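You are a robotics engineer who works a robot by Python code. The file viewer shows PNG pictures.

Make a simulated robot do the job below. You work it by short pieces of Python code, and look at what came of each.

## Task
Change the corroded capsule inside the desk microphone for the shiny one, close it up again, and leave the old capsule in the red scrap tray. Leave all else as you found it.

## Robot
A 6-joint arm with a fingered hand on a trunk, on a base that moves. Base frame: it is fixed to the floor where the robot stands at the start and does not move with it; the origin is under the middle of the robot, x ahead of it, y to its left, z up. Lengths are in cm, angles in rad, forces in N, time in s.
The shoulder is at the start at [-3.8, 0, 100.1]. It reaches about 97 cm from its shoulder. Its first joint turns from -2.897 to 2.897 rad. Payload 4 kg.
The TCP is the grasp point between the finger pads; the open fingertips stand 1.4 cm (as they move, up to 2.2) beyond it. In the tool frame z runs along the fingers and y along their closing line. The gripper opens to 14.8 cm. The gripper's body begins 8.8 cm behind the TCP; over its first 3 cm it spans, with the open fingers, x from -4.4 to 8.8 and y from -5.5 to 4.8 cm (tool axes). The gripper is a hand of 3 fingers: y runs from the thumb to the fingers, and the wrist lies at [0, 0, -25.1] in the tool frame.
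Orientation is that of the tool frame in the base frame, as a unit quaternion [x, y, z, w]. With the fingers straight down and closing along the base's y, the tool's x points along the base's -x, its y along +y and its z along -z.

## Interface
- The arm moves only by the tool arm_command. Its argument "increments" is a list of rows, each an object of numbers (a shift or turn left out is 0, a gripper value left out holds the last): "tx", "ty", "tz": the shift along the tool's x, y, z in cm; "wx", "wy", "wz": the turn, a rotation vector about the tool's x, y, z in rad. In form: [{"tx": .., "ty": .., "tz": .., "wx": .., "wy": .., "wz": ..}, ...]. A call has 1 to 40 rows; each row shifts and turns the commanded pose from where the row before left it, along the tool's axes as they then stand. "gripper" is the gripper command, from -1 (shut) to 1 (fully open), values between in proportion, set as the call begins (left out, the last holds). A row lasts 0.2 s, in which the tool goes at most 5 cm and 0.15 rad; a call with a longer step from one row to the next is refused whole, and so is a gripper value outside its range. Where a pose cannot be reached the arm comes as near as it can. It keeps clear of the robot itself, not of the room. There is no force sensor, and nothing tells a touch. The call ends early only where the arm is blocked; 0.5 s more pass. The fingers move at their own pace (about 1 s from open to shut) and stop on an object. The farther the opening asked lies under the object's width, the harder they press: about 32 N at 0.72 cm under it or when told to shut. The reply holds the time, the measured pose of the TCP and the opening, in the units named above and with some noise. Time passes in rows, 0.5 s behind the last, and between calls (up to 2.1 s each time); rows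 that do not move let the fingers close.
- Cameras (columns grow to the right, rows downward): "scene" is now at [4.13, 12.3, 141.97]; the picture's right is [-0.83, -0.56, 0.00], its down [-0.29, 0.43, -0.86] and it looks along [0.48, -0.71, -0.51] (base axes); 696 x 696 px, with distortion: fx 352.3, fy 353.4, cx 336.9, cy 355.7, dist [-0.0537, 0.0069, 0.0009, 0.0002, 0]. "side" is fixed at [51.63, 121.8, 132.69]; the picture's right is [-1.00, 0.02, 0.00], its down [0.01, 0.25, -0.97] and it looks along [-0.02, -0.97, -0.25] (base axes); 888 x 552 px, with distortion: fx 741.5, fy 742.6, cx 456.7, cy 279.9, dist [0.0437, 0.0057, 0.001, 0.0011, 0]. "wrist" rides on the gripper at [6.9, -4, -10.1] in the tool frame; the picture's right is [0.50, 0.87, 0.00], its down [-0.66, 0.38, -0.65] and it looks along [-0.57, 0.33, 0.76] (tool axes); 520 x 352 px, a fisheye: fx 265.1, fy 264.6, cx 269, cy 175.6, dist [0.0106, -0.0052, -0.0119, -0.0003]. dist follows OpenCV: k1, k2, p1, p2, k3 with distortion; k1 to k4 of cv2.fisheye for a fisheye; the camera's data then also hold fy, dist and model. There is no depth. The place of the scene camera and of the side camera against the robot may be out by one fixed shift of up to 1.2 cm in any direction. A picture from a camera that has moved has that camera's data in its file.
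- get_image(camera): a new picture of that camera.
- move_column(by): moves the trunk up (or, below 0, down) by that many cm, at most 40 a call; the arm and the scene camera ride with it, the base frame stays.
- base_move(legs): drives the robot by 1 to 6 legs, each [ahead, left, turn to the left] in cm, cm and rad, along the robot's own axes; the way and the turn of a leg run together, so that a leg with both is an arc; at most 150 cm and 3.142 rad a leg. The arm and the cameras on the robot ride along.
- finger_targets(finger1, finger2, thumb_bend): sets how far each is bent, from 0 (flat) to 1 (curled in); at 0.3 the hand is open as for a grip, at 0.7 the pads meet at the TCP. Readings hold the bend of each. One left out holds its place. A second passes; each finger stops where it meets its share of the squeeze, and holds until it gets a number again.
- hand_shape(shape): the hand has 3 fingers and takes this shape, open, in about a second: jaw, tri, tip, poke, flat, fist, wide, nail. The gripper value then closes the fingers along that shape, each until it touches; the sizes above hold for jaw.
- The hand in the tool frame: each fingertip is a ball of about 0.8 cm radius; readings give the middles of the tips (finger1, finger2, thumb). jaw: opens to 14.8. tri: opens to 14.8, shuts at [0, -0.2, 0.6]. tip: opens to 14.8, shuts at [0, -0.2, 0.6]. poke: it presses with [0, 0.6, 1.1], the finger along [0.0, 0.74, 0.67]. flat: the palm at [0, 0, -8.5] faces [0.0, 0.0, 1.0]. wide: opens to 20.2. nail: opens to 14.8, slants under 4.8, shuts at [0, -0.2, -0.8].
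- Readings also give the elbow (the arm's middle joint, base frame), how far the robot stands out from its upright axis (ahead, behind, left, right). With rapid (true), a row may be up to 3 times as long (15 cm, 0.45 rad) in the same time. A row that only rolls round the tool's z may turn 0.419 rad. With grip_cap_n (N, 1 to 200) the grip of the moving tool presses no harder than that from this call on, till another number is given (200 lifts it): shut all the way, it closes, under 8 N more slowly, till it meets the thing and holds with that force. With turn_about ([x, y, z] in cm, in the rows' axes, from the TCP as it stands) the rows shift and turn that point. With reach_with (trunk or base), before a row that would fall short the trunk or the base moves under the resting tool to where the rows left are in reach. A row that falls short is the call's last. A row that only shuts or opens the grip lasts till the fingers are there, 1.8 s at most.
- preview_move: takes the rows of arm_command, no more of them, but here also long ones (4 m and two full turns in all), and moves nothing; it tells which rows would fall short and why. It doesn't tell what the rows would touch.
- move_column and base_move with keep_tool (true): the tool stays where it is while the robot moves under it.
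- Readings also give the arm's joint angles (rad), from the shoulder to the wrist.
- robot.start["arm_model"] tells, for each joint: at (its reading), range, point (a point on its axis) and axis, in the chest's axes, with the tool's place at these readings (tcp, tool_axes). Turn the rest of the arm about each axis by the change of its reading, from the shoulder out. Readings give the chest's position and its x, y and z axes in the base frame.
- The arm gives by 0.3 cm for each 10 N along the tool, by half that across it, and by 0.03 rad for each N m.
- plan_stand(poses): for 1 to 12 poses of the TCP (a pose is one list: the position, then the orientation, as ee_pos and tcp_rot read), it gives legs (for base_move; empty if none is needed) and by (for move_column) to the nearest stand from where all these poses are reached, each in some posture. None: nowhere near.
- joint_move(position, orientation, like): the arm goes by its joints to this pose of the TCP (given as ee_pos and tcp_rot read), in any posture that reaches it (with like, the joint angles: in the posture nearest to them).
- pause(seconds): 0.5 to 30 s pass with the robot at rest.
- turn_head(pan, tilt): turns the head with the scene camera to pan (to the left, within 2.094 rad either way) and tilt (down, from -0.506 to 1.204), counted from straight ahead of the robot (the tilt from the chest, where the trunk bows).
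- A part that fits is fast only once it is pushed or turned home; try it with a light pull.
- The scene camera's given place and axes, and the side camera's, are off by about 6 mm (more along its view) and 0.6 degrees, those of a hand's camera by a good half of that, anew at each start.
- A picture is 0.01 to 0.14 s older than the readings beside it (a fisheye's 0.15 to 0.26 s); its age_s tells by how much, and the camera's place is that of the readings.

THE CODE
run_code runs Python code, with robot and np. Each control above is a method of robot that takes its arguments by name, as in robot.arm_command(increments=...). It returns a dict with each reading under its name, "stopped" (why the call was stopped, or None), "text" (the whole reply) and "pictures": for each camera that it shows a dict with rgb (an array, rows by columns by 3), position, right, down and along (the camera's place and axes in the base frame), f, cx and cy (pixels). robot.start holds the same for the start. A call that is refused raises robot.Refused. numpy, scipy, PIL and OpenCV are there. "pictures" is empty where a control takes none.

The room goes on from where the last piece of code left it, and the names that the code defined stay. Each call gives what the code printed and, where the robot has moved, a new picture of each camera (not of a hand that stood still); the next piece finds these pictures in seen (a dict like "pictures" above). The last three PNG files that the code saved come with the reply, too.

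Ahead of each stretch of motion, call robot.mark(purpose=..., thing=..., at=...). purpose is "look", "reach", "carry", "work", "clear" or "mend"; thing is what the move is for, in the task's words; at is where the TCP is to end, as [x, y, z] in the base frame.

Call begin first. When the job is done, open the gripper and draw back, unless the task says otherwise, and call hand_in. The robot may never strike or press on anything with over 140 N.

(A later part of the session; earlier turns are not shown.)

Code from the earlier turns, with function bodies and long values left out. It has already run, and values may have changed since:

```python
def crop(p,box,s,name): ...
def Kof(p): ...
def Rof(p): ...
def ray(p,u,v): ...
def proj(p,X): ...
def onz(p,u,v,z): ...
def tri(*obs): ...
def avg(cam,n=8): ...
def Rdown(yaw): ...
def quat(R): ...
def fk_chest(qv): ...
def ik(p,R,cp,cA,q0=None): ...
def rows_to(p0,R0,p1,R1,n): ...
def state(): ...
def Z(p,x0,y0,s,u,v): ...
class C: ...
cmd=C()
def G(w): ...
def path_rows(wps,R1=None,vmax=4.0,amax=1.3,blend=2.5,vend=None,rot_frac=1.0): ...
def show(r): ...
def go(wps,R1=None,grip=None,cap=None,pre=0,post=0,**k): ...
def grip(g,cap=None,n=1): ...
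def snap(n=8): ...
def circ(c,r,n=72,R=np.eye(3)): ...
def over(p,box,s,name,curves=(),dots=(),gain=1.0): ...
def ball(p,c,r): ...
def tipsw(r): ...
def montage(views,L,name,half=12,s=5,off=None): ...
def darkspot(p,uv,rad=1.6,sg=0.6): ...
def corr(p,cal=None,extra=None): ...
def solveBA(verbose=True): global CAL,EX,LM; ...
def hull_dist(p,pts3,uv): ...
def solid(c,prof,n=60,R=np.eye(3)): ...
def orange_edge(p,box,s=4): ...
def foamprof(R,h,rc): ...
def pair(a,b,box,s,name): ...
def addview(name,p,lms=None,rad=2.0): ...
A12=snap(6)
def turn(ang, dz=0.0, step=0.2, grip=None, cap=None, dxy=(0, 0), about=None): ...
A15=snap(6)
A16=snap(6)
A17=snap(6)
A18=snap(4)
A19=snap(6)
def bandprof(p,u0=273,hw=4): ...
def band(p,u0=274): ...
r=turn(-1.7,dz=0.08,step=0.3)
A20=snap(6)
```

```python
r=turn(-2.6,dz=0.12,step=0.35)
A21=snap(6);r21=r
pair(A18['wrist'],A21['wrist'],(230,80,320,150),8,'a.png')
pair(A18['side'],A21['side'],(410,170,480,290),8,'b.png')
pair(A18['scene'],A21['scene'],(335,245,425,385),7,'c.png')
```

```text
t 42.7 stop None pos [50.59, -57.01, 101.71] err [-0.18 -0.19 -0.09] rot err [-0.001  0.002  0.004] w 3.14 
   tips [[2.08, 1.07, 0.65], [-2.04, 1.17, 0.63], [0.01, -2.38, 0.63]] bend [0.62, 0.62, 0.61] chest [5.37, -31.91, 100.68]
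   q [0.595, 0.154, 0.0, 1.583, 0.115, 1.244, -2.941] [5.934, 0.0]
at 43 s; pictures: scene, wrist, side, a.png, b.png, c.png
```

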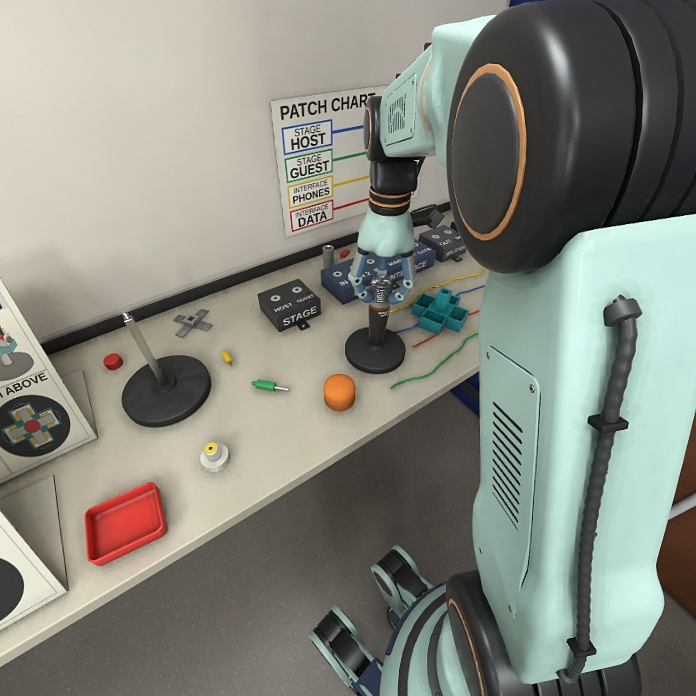

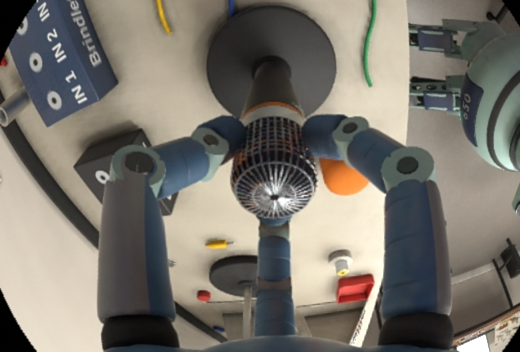

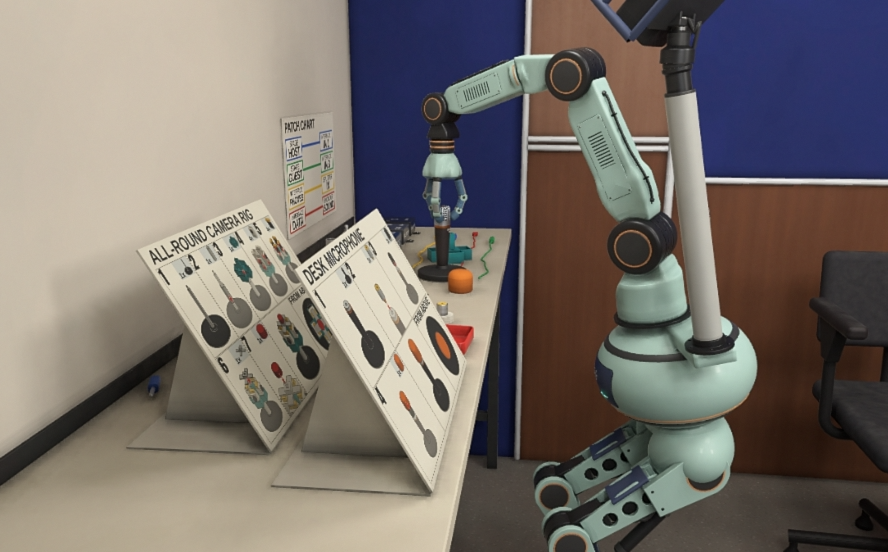

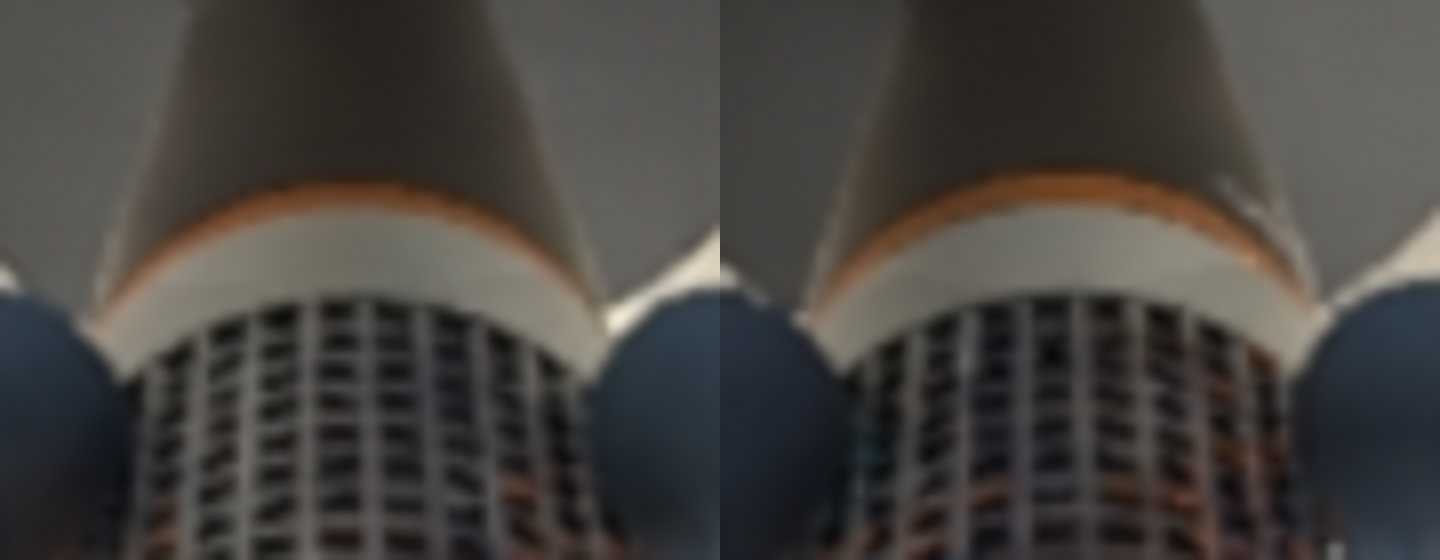

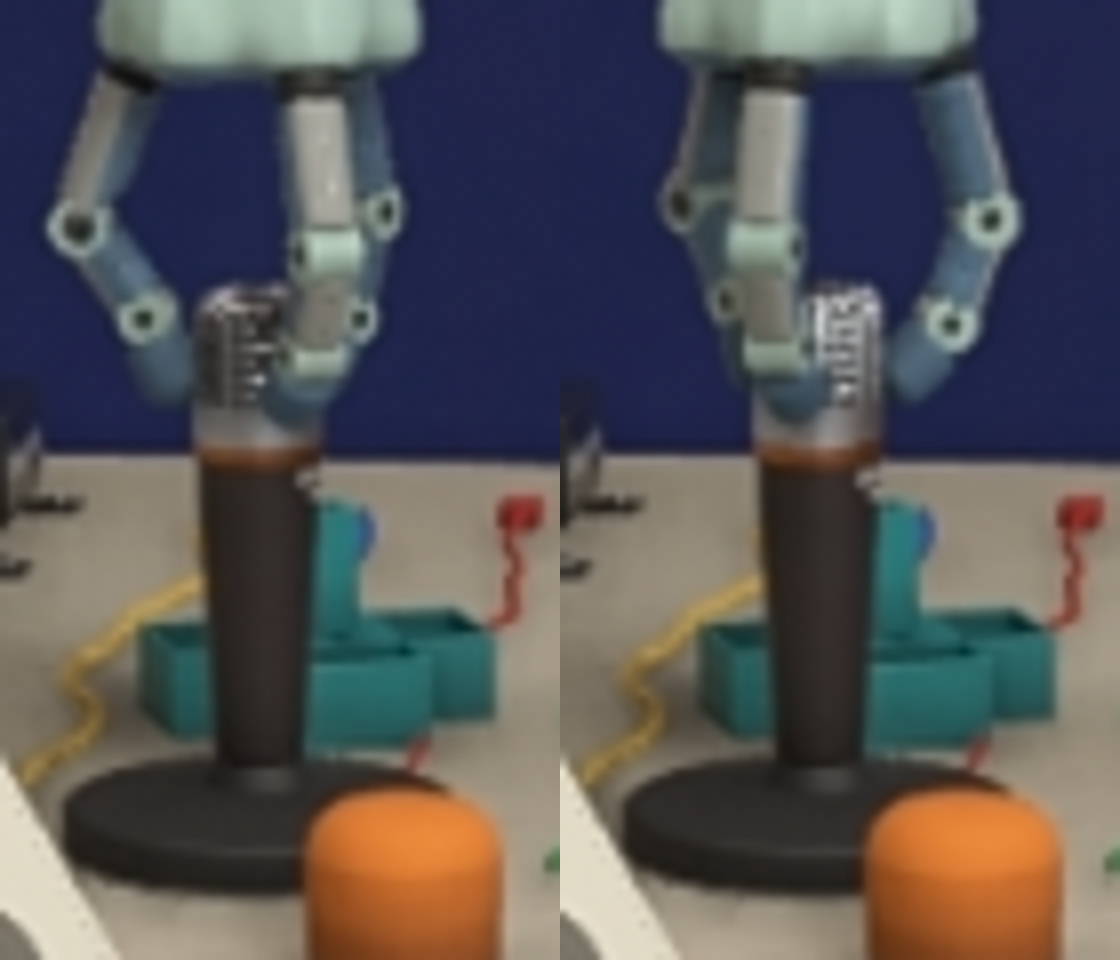

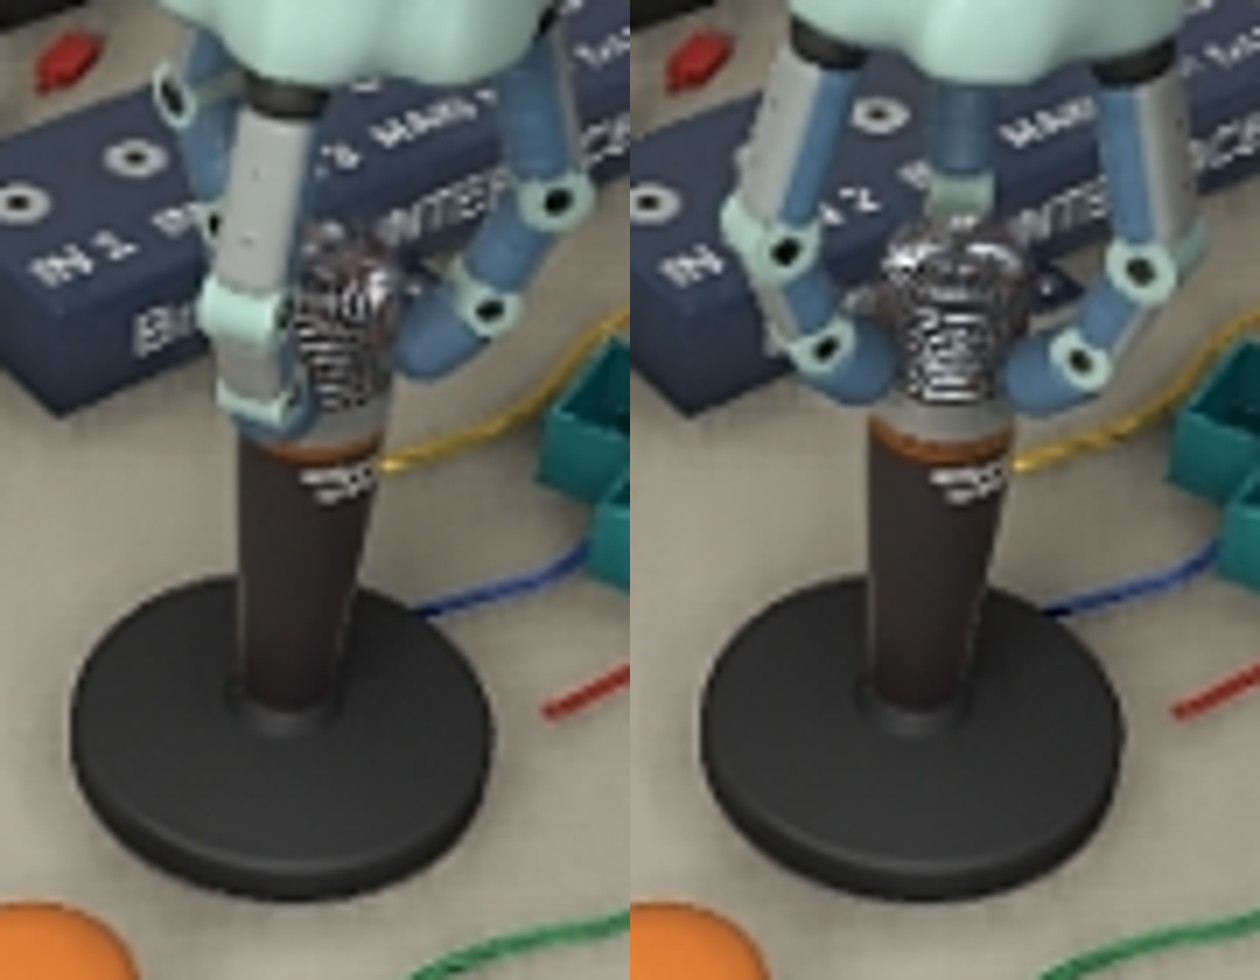

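```python
robot.mark(purpose='reach',thing='grille, new grip for unscrewing',at=[50.8,-57.05,101.5])
r=grip(G(5.2))
A22=snap(4);r22=r
r=turn(5.6,dz=-0.3,step=0.41)
A23=snap(4);r23=r
robot.mark(purpose='work',thing='unscrew the grille',at=[50.8,-57.05,101.9])
r=grip(-1,cap=20)
A24=snap(4);r24=r
r=turn(-1.9,dz=0.35,step=0.35)
A25=snap(6);r25=r
pair(A24['wrist'],A25['wrist'],(230,80,320,150),8,'a.png')
pair(A24['side'],A25['side'],(410,170,480,290),8,'b.png')
pair(A24['scene'],A25['scene'],(335,245,425,385),7,'c.png')
```

```text
t 43.8 stop None pos [50.62, -56.87, 101.91] err [-0.15 -0.05  0.11] rot err [ 0.  0. -0.] w 5.24 
   tips [[2.89, 1.72, 0.61], [-2.89, 1.72, 0.58], [0.0, -3.5, 0.68]] bend [0.56, 0.56, 0.56] chest [5.2, -31.92, 100.73]
t 47.3 stop None pos [50.62, -56.94, 101.5] err [-0.15 -0.12 -0.  ] rot err [ 0.006 -0.    -0.   ] w 5.25 
   tips [[2.89, 1.72, 0.61], [-3.07, 1.67, 0.49], [-0.01, -3.33, 0.57]] bend [0.56, 0.56, 0.56] chest [5.2, -31.92, 100.73]
   q [0.599, 0.152, 0.0, 1.59, 0.12, 1.239, 2.658] [0.349, -5.585]
t 48.6 stop None pos [50.6, -56.95, 101.5] err [-0.17 -0.13 -0.  ] rot err [ 0.005 -0.003  0.002] w 3.4 
   tips [[2.13, 1.26, 0.61], [-1.97, 1.08, 0.6], [-0.04, -2.57, 0.66]] bend [0.61, 0.62, 0.6] chest [5.19, -31.93, 100.73]
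t 50.4 stop None pos [50.64, -57.02, 101.63] err [-0.13 -0.2  -0.22] rot err [-0.004  0.002  0.008] w 3.34 
   tips [[2.02, 1.28, 0.61], [-1.9, 1.13, 0.47], [-0.03, -2.4, 0.59]] bend [0.61, 0.63, 0.6] chest [5.33, -31.89, 100.71]
   q [0.595, 0.152, 0.0, 1.585, 0.112, 1.241, 0.756] [2.094, -3.665]
at 50 s; pictures: scene, wrist, side, a.png, b.png, c.png
```

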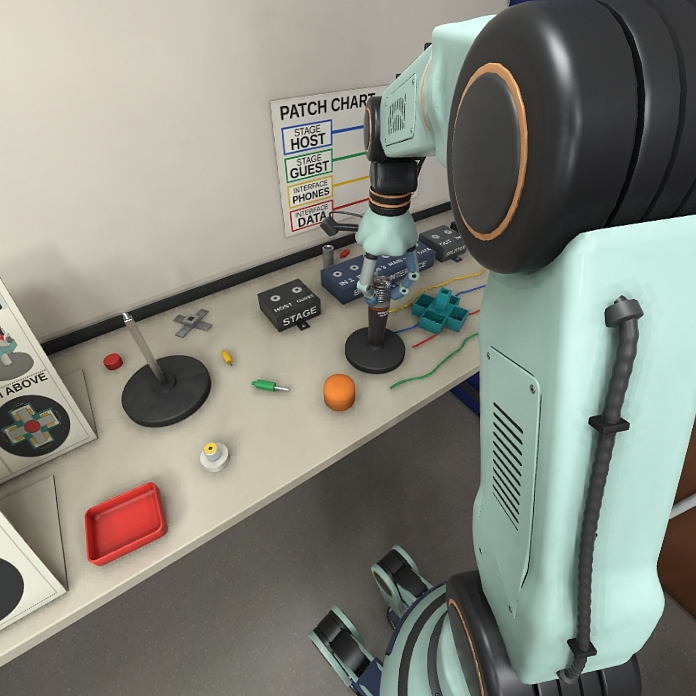

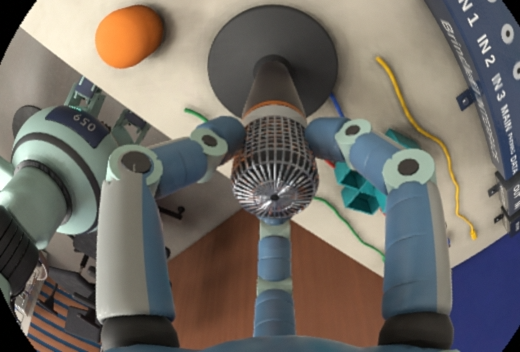

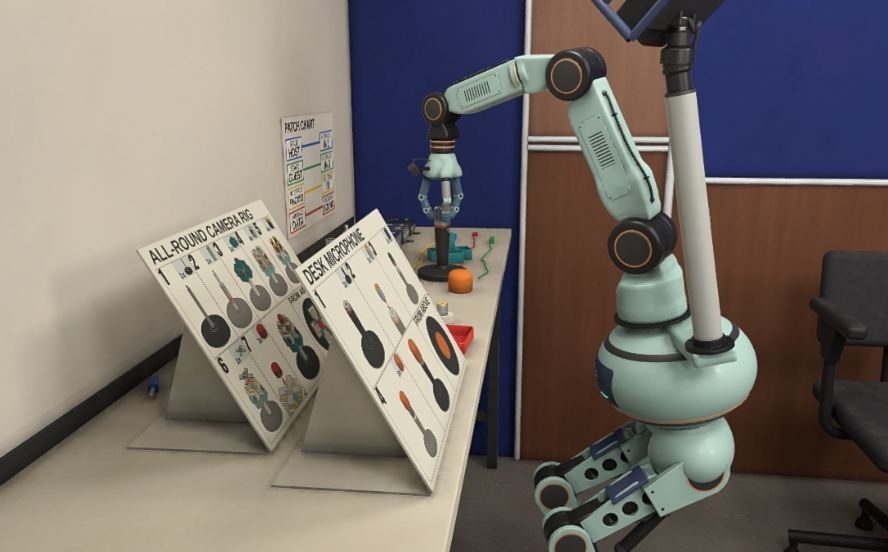

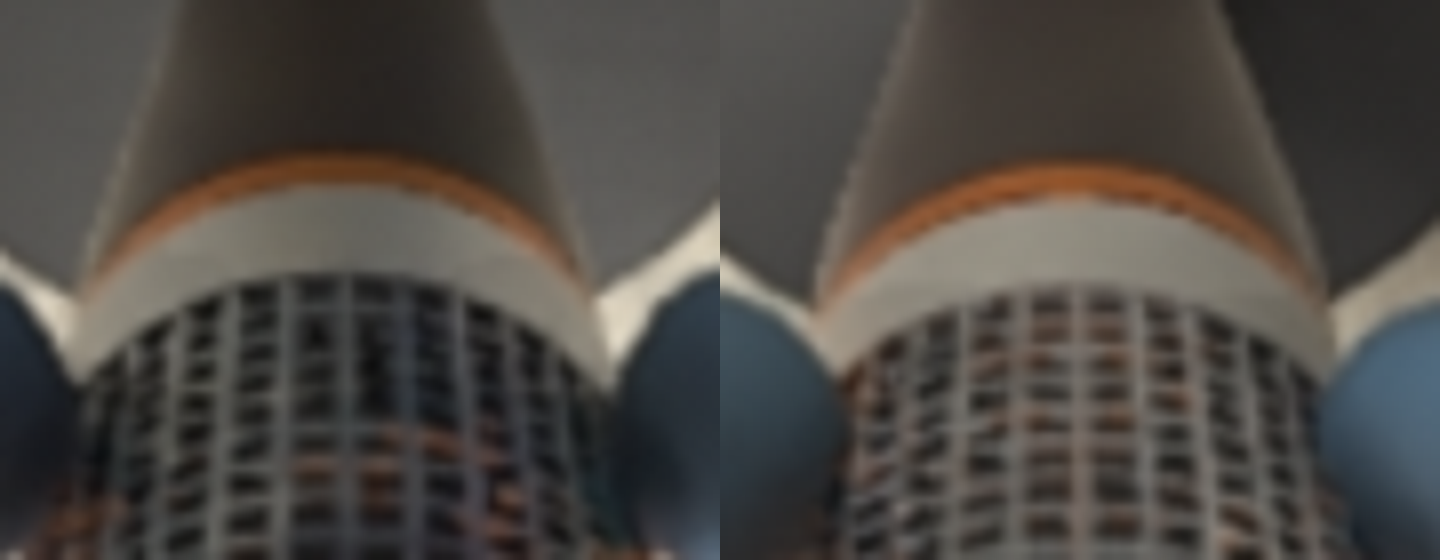

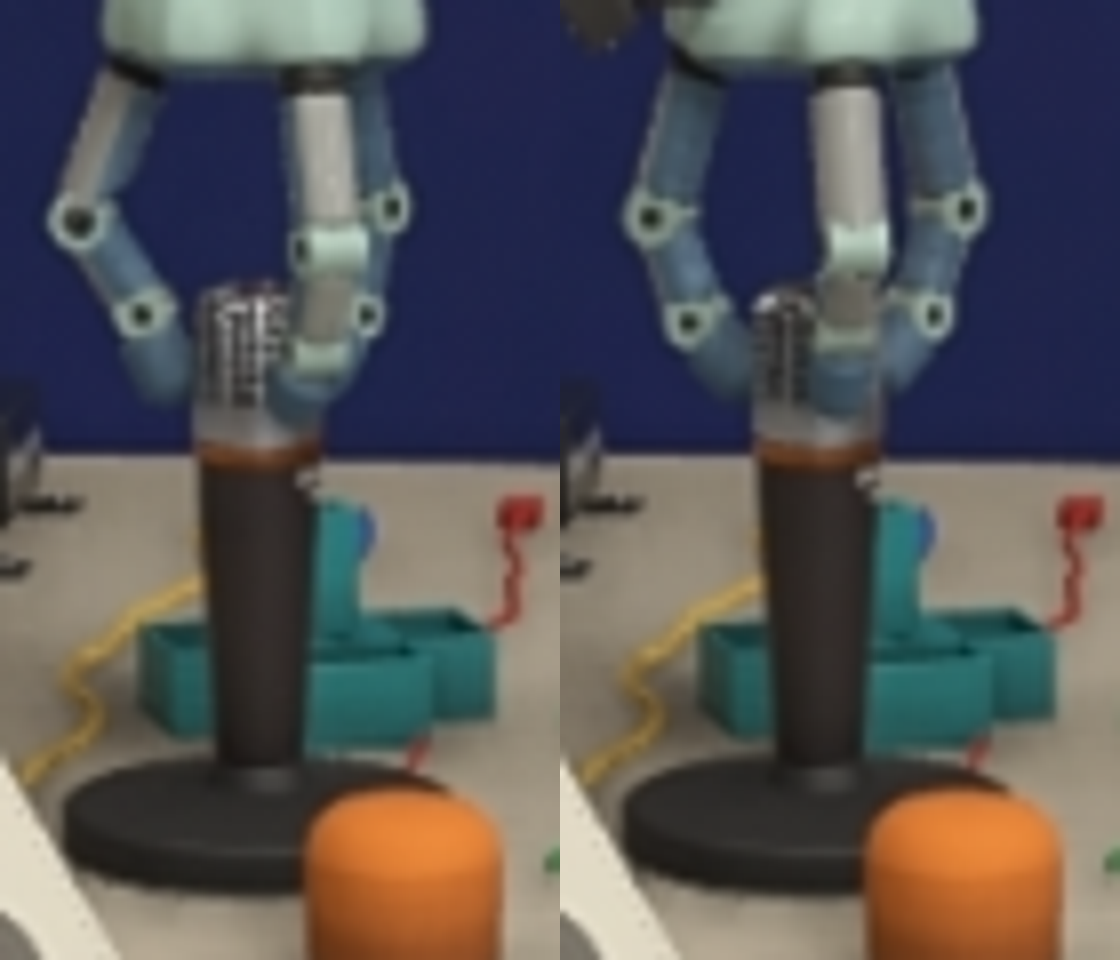

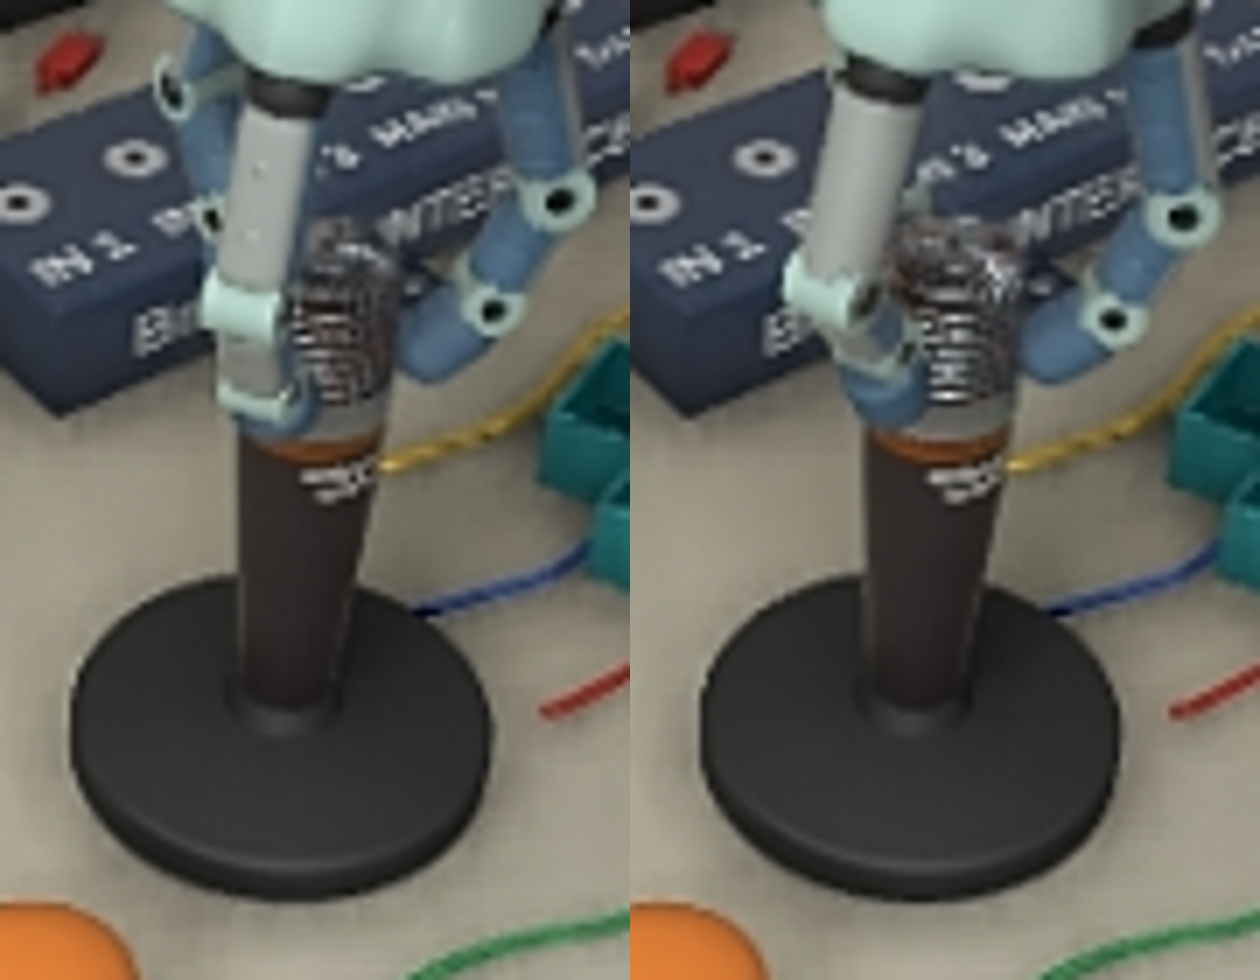

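```python
r=turn(-1.85,dz=0.08,step=0.35)
A26=snap(6);r26=r
ez=r['ee_pos'][2]-cmd.p[2]
pair(A25['wrist'],A26['wrist'],(230,80,320,150),8,'a.png')
pair(A25['side'],A26['side'],(410,170,480,290),8,'b.png')
print(ez)
```

```text
t 52.1 stop None pos [50.74, -56.99, 101.67] err [-0.03 -0.17 -0.26] rot err [ 0.    -0.007  0.006] w 3.34 
   tips [[2.02, 1.28, 0.61], [-1.9, 1.13, 0.47], [-0.03, -2.4, 0.59]] bend [0.61, 0.63, 0.6] chest [5.36, -31.87, 100.72]
   q [0.599, 0.15, 0.0, 1.585, 0.12, 1.239, -1.098] [4.014, -1.92]
-0.2600000000000051
at 52 s; pictures: scene, wrist, side, a.png, b.png
```

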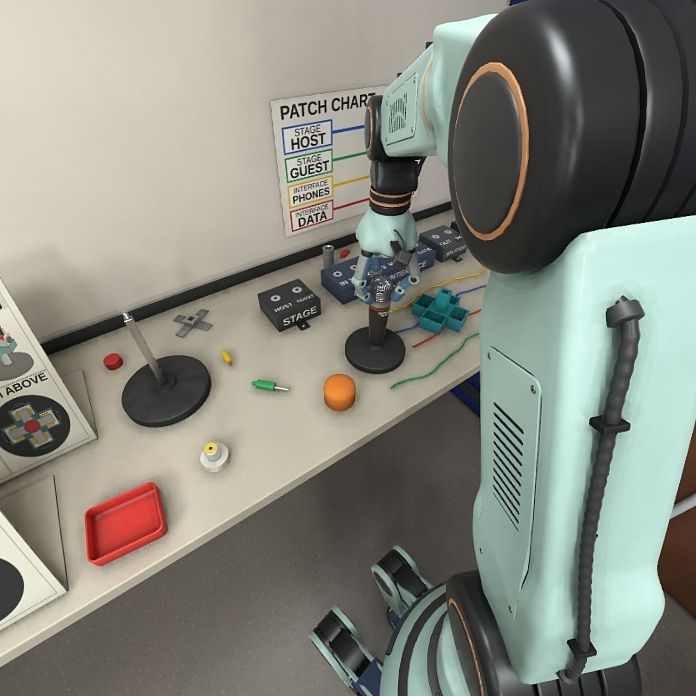

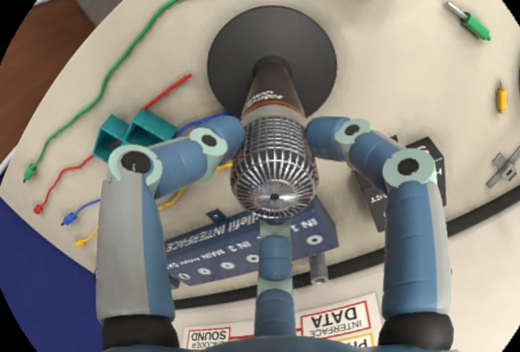

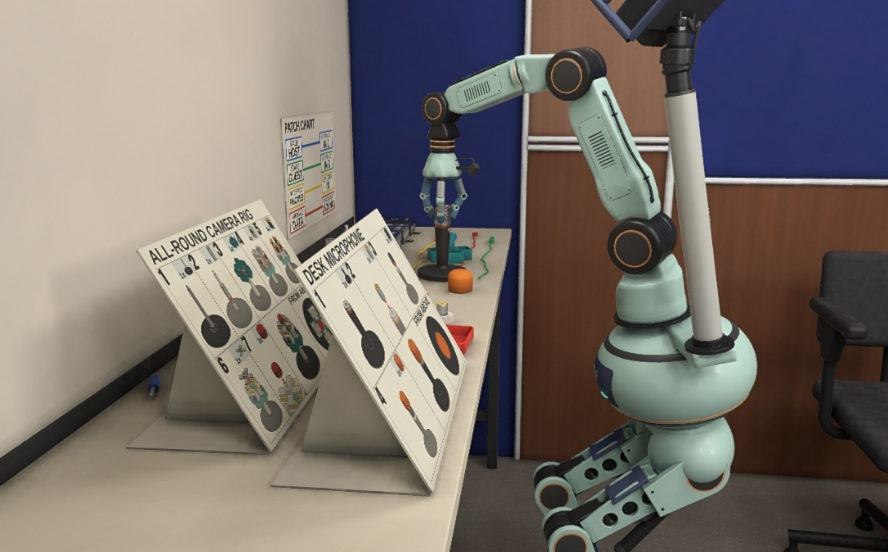

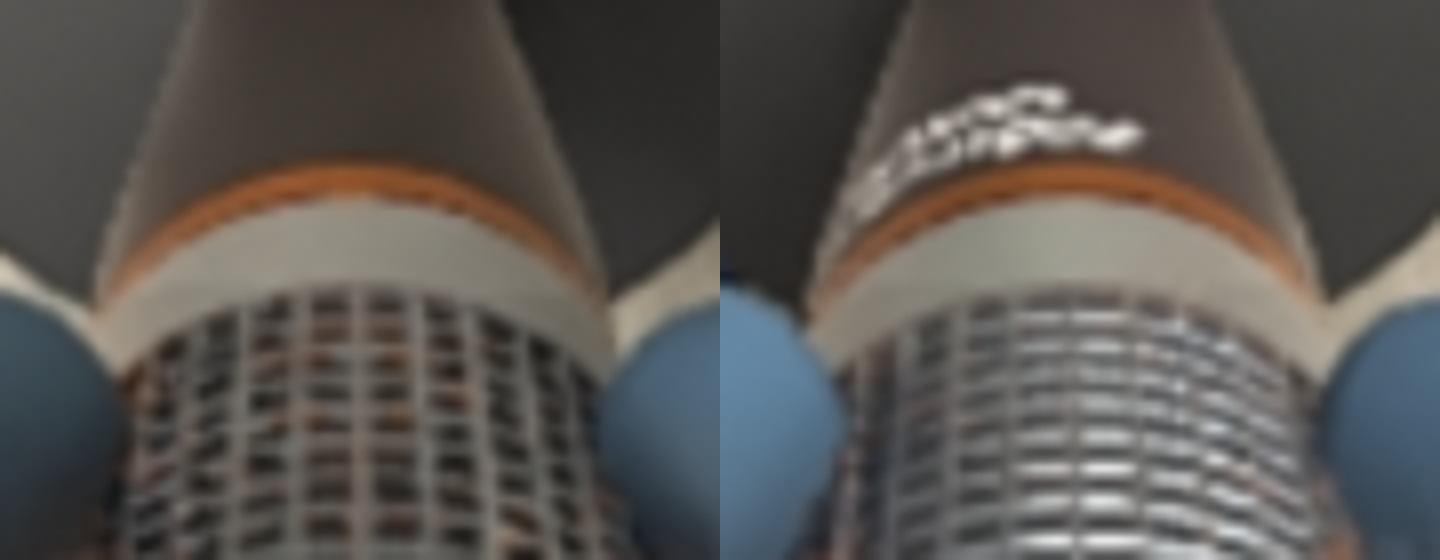

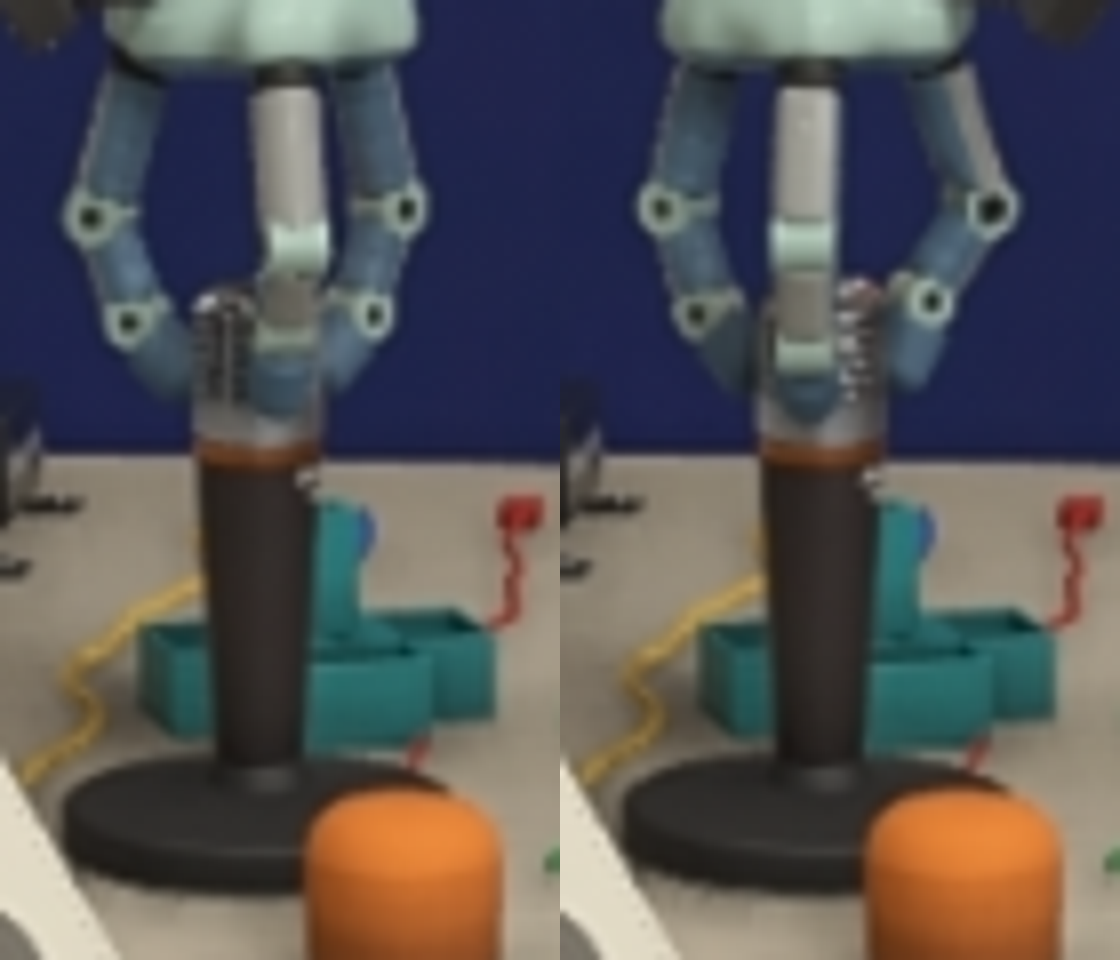

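```python
r=turn(-1.85,dz=0.0,step=0.35)
A27=snap(6);r27=r
pair(A21['wrist'],A27['wrist'],(230,80,320,150),8,'a.png')
pair(A21['side'],A27['side'],(410,170,480,290),8,'b.png')
pair(A21['scene'],A27['scene'],(335,245,425,385),7,'c.png')
```

```text
t 53.9 stop None pos [50.63, -56.72, 101.76] err [-0.14  0.1  -0.17] rot err [ 0.006 -0.004  0.009] w 3.34 
   tips [[2.04, 1.2, 0.55], [-1.9, 1.13, 0.47], [0.01, -2.49, 0.49]] bend [0.62, 0.63, 0.6] chest [5.32, -31.82, 100.64]
   q [0.597, 0.148, 0.0, 1.587, 0.122, 1.244, -2.948] [5.934, 0.0]
at 54 s; pictures: scene, wrist, side, a.png, b.png, c.png
```

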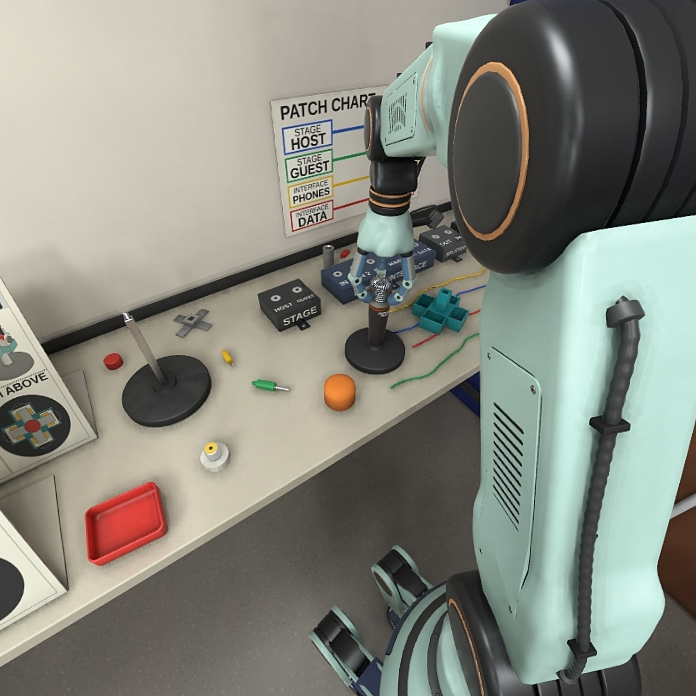

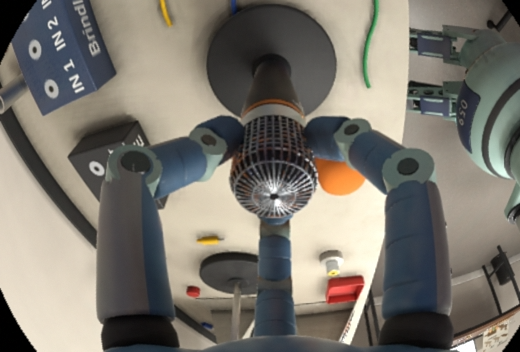

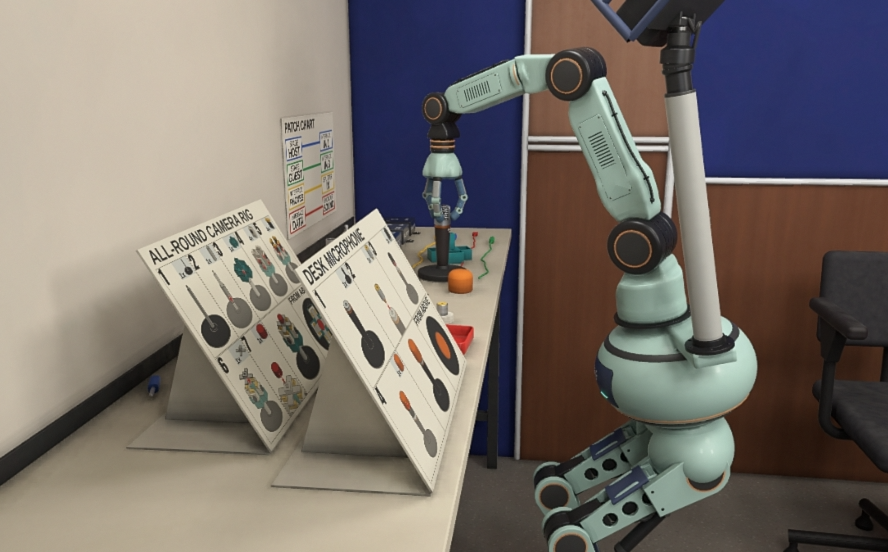

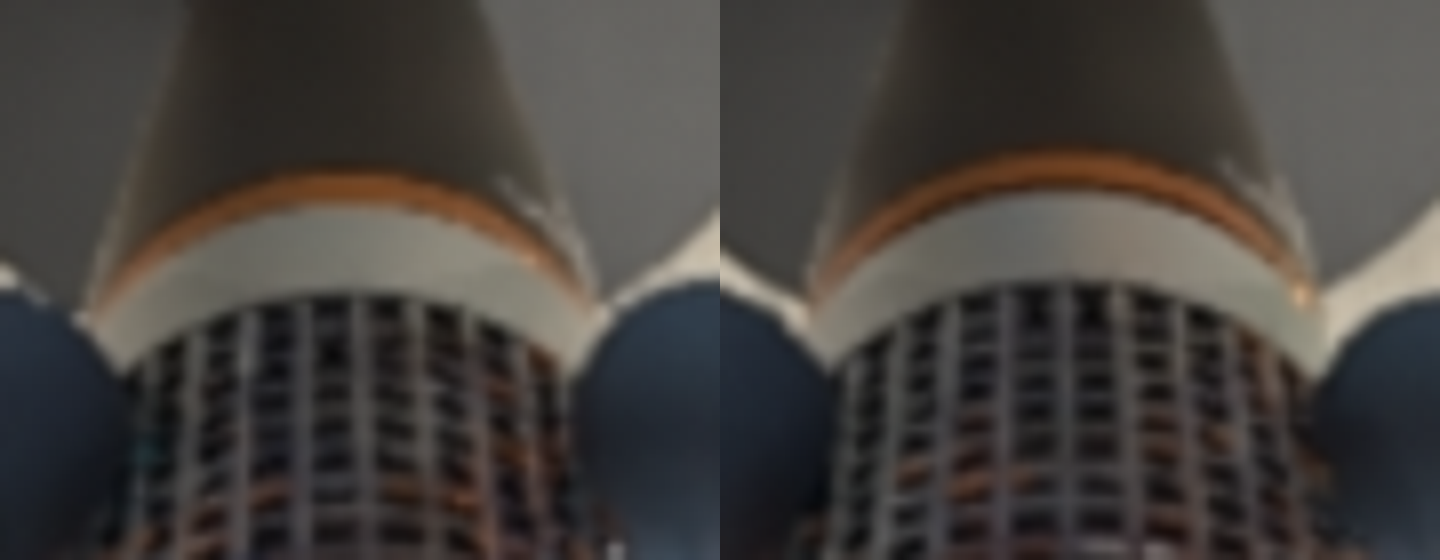

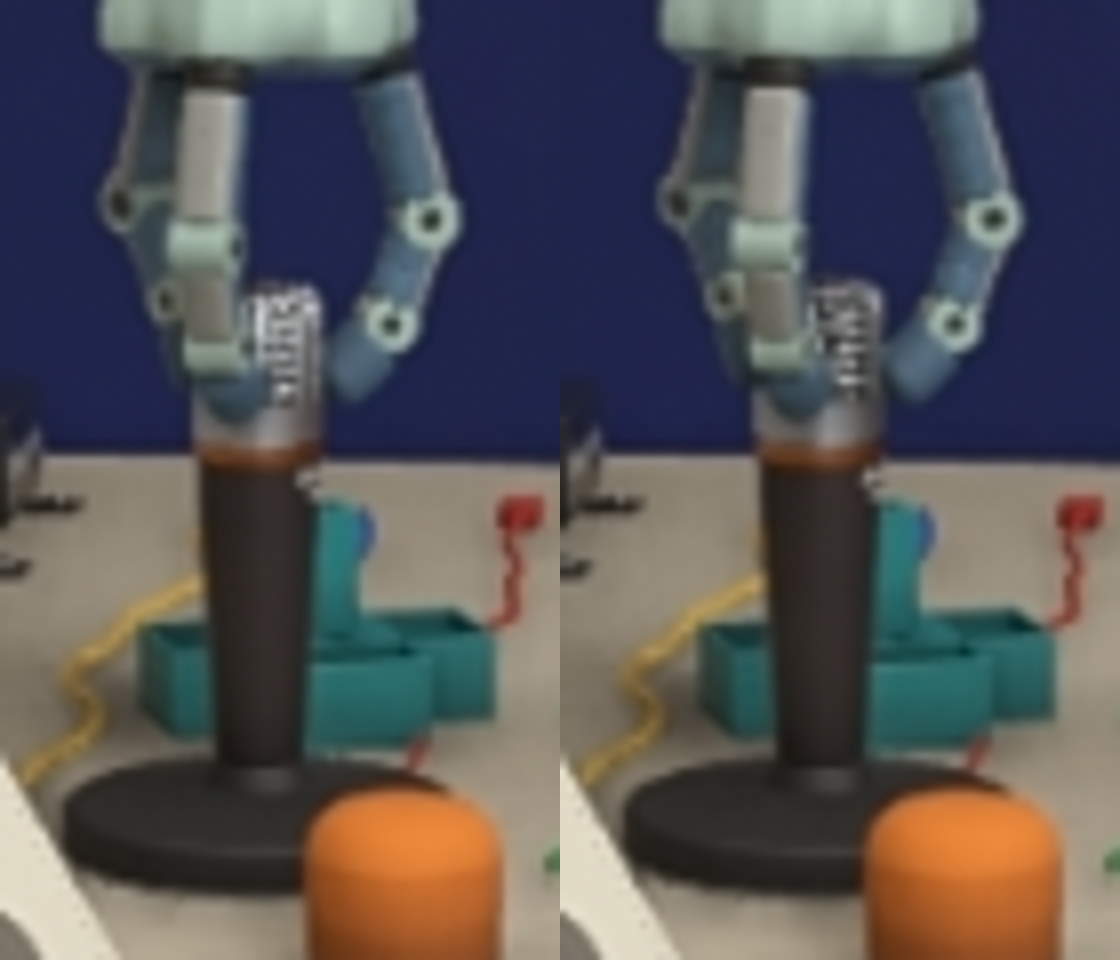

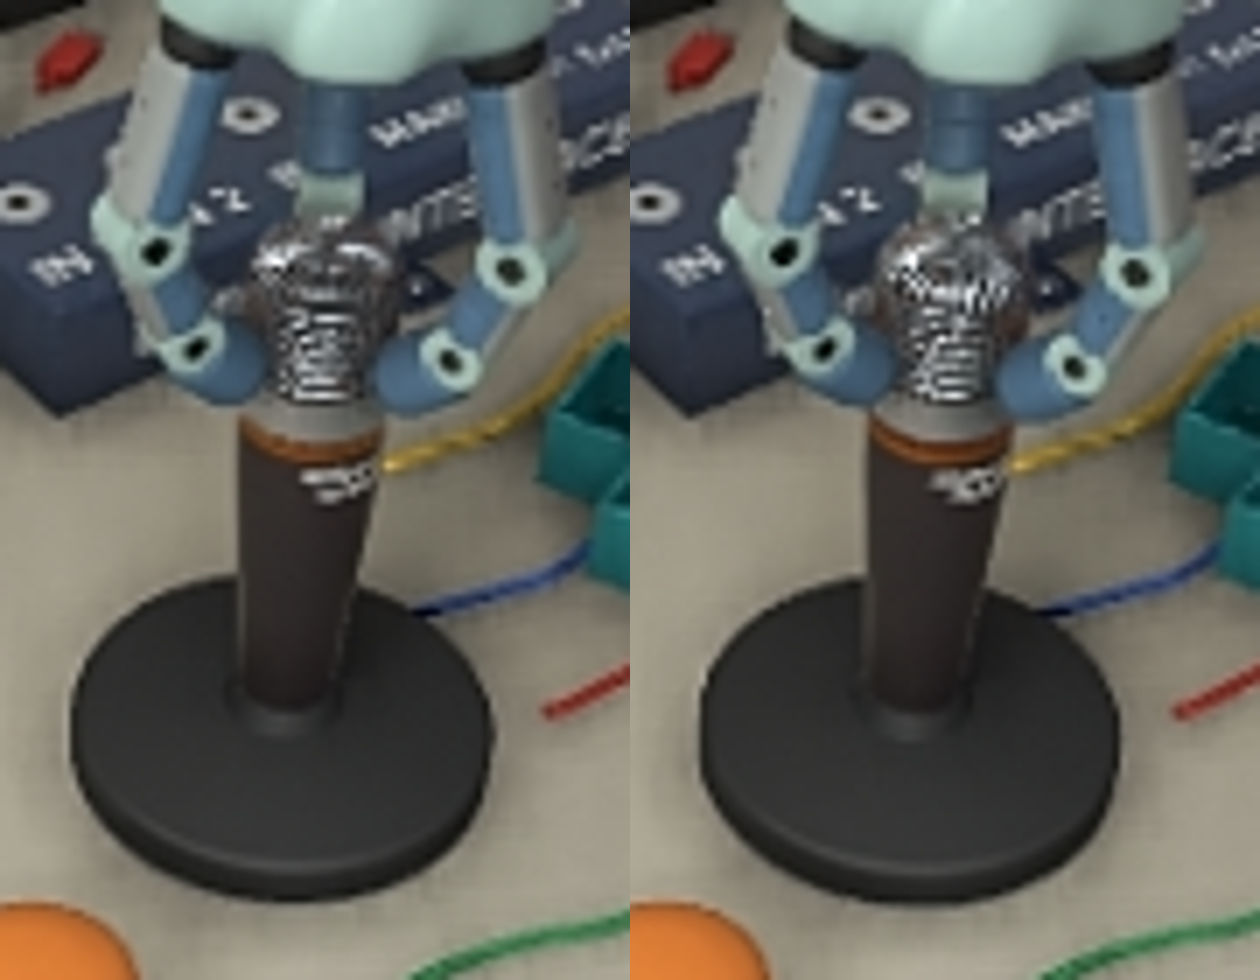

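```python
r=go([cmd.p+[0,0,0.3]],vmax=0.3,amax=0.5)
A28=snap(6);r28=r
pair(A27['wrist'],A28['wrist'],(230,80,320,150),8,'a.png')
pair(A27['side'],A28['side'],(410,170,480,290),8,'b.png')
```

```text
t 54.4 stop None pos [50.6, -56.94, 101.75] err [-0.17 -0.12 -0.48] rot err [ 0.004 -0.     0.004] w 3.33 
   tips [[2.11, 1.19, 0.63], [-1.8, 1.14, 0.53], [0.01, -2.49, 0.49]] bend [0.61, 0.63, 0.6] chest [5.32, -31.86, 100.63]
at 54 s; pictures: scene, wrist, side, a.png, b.png
```

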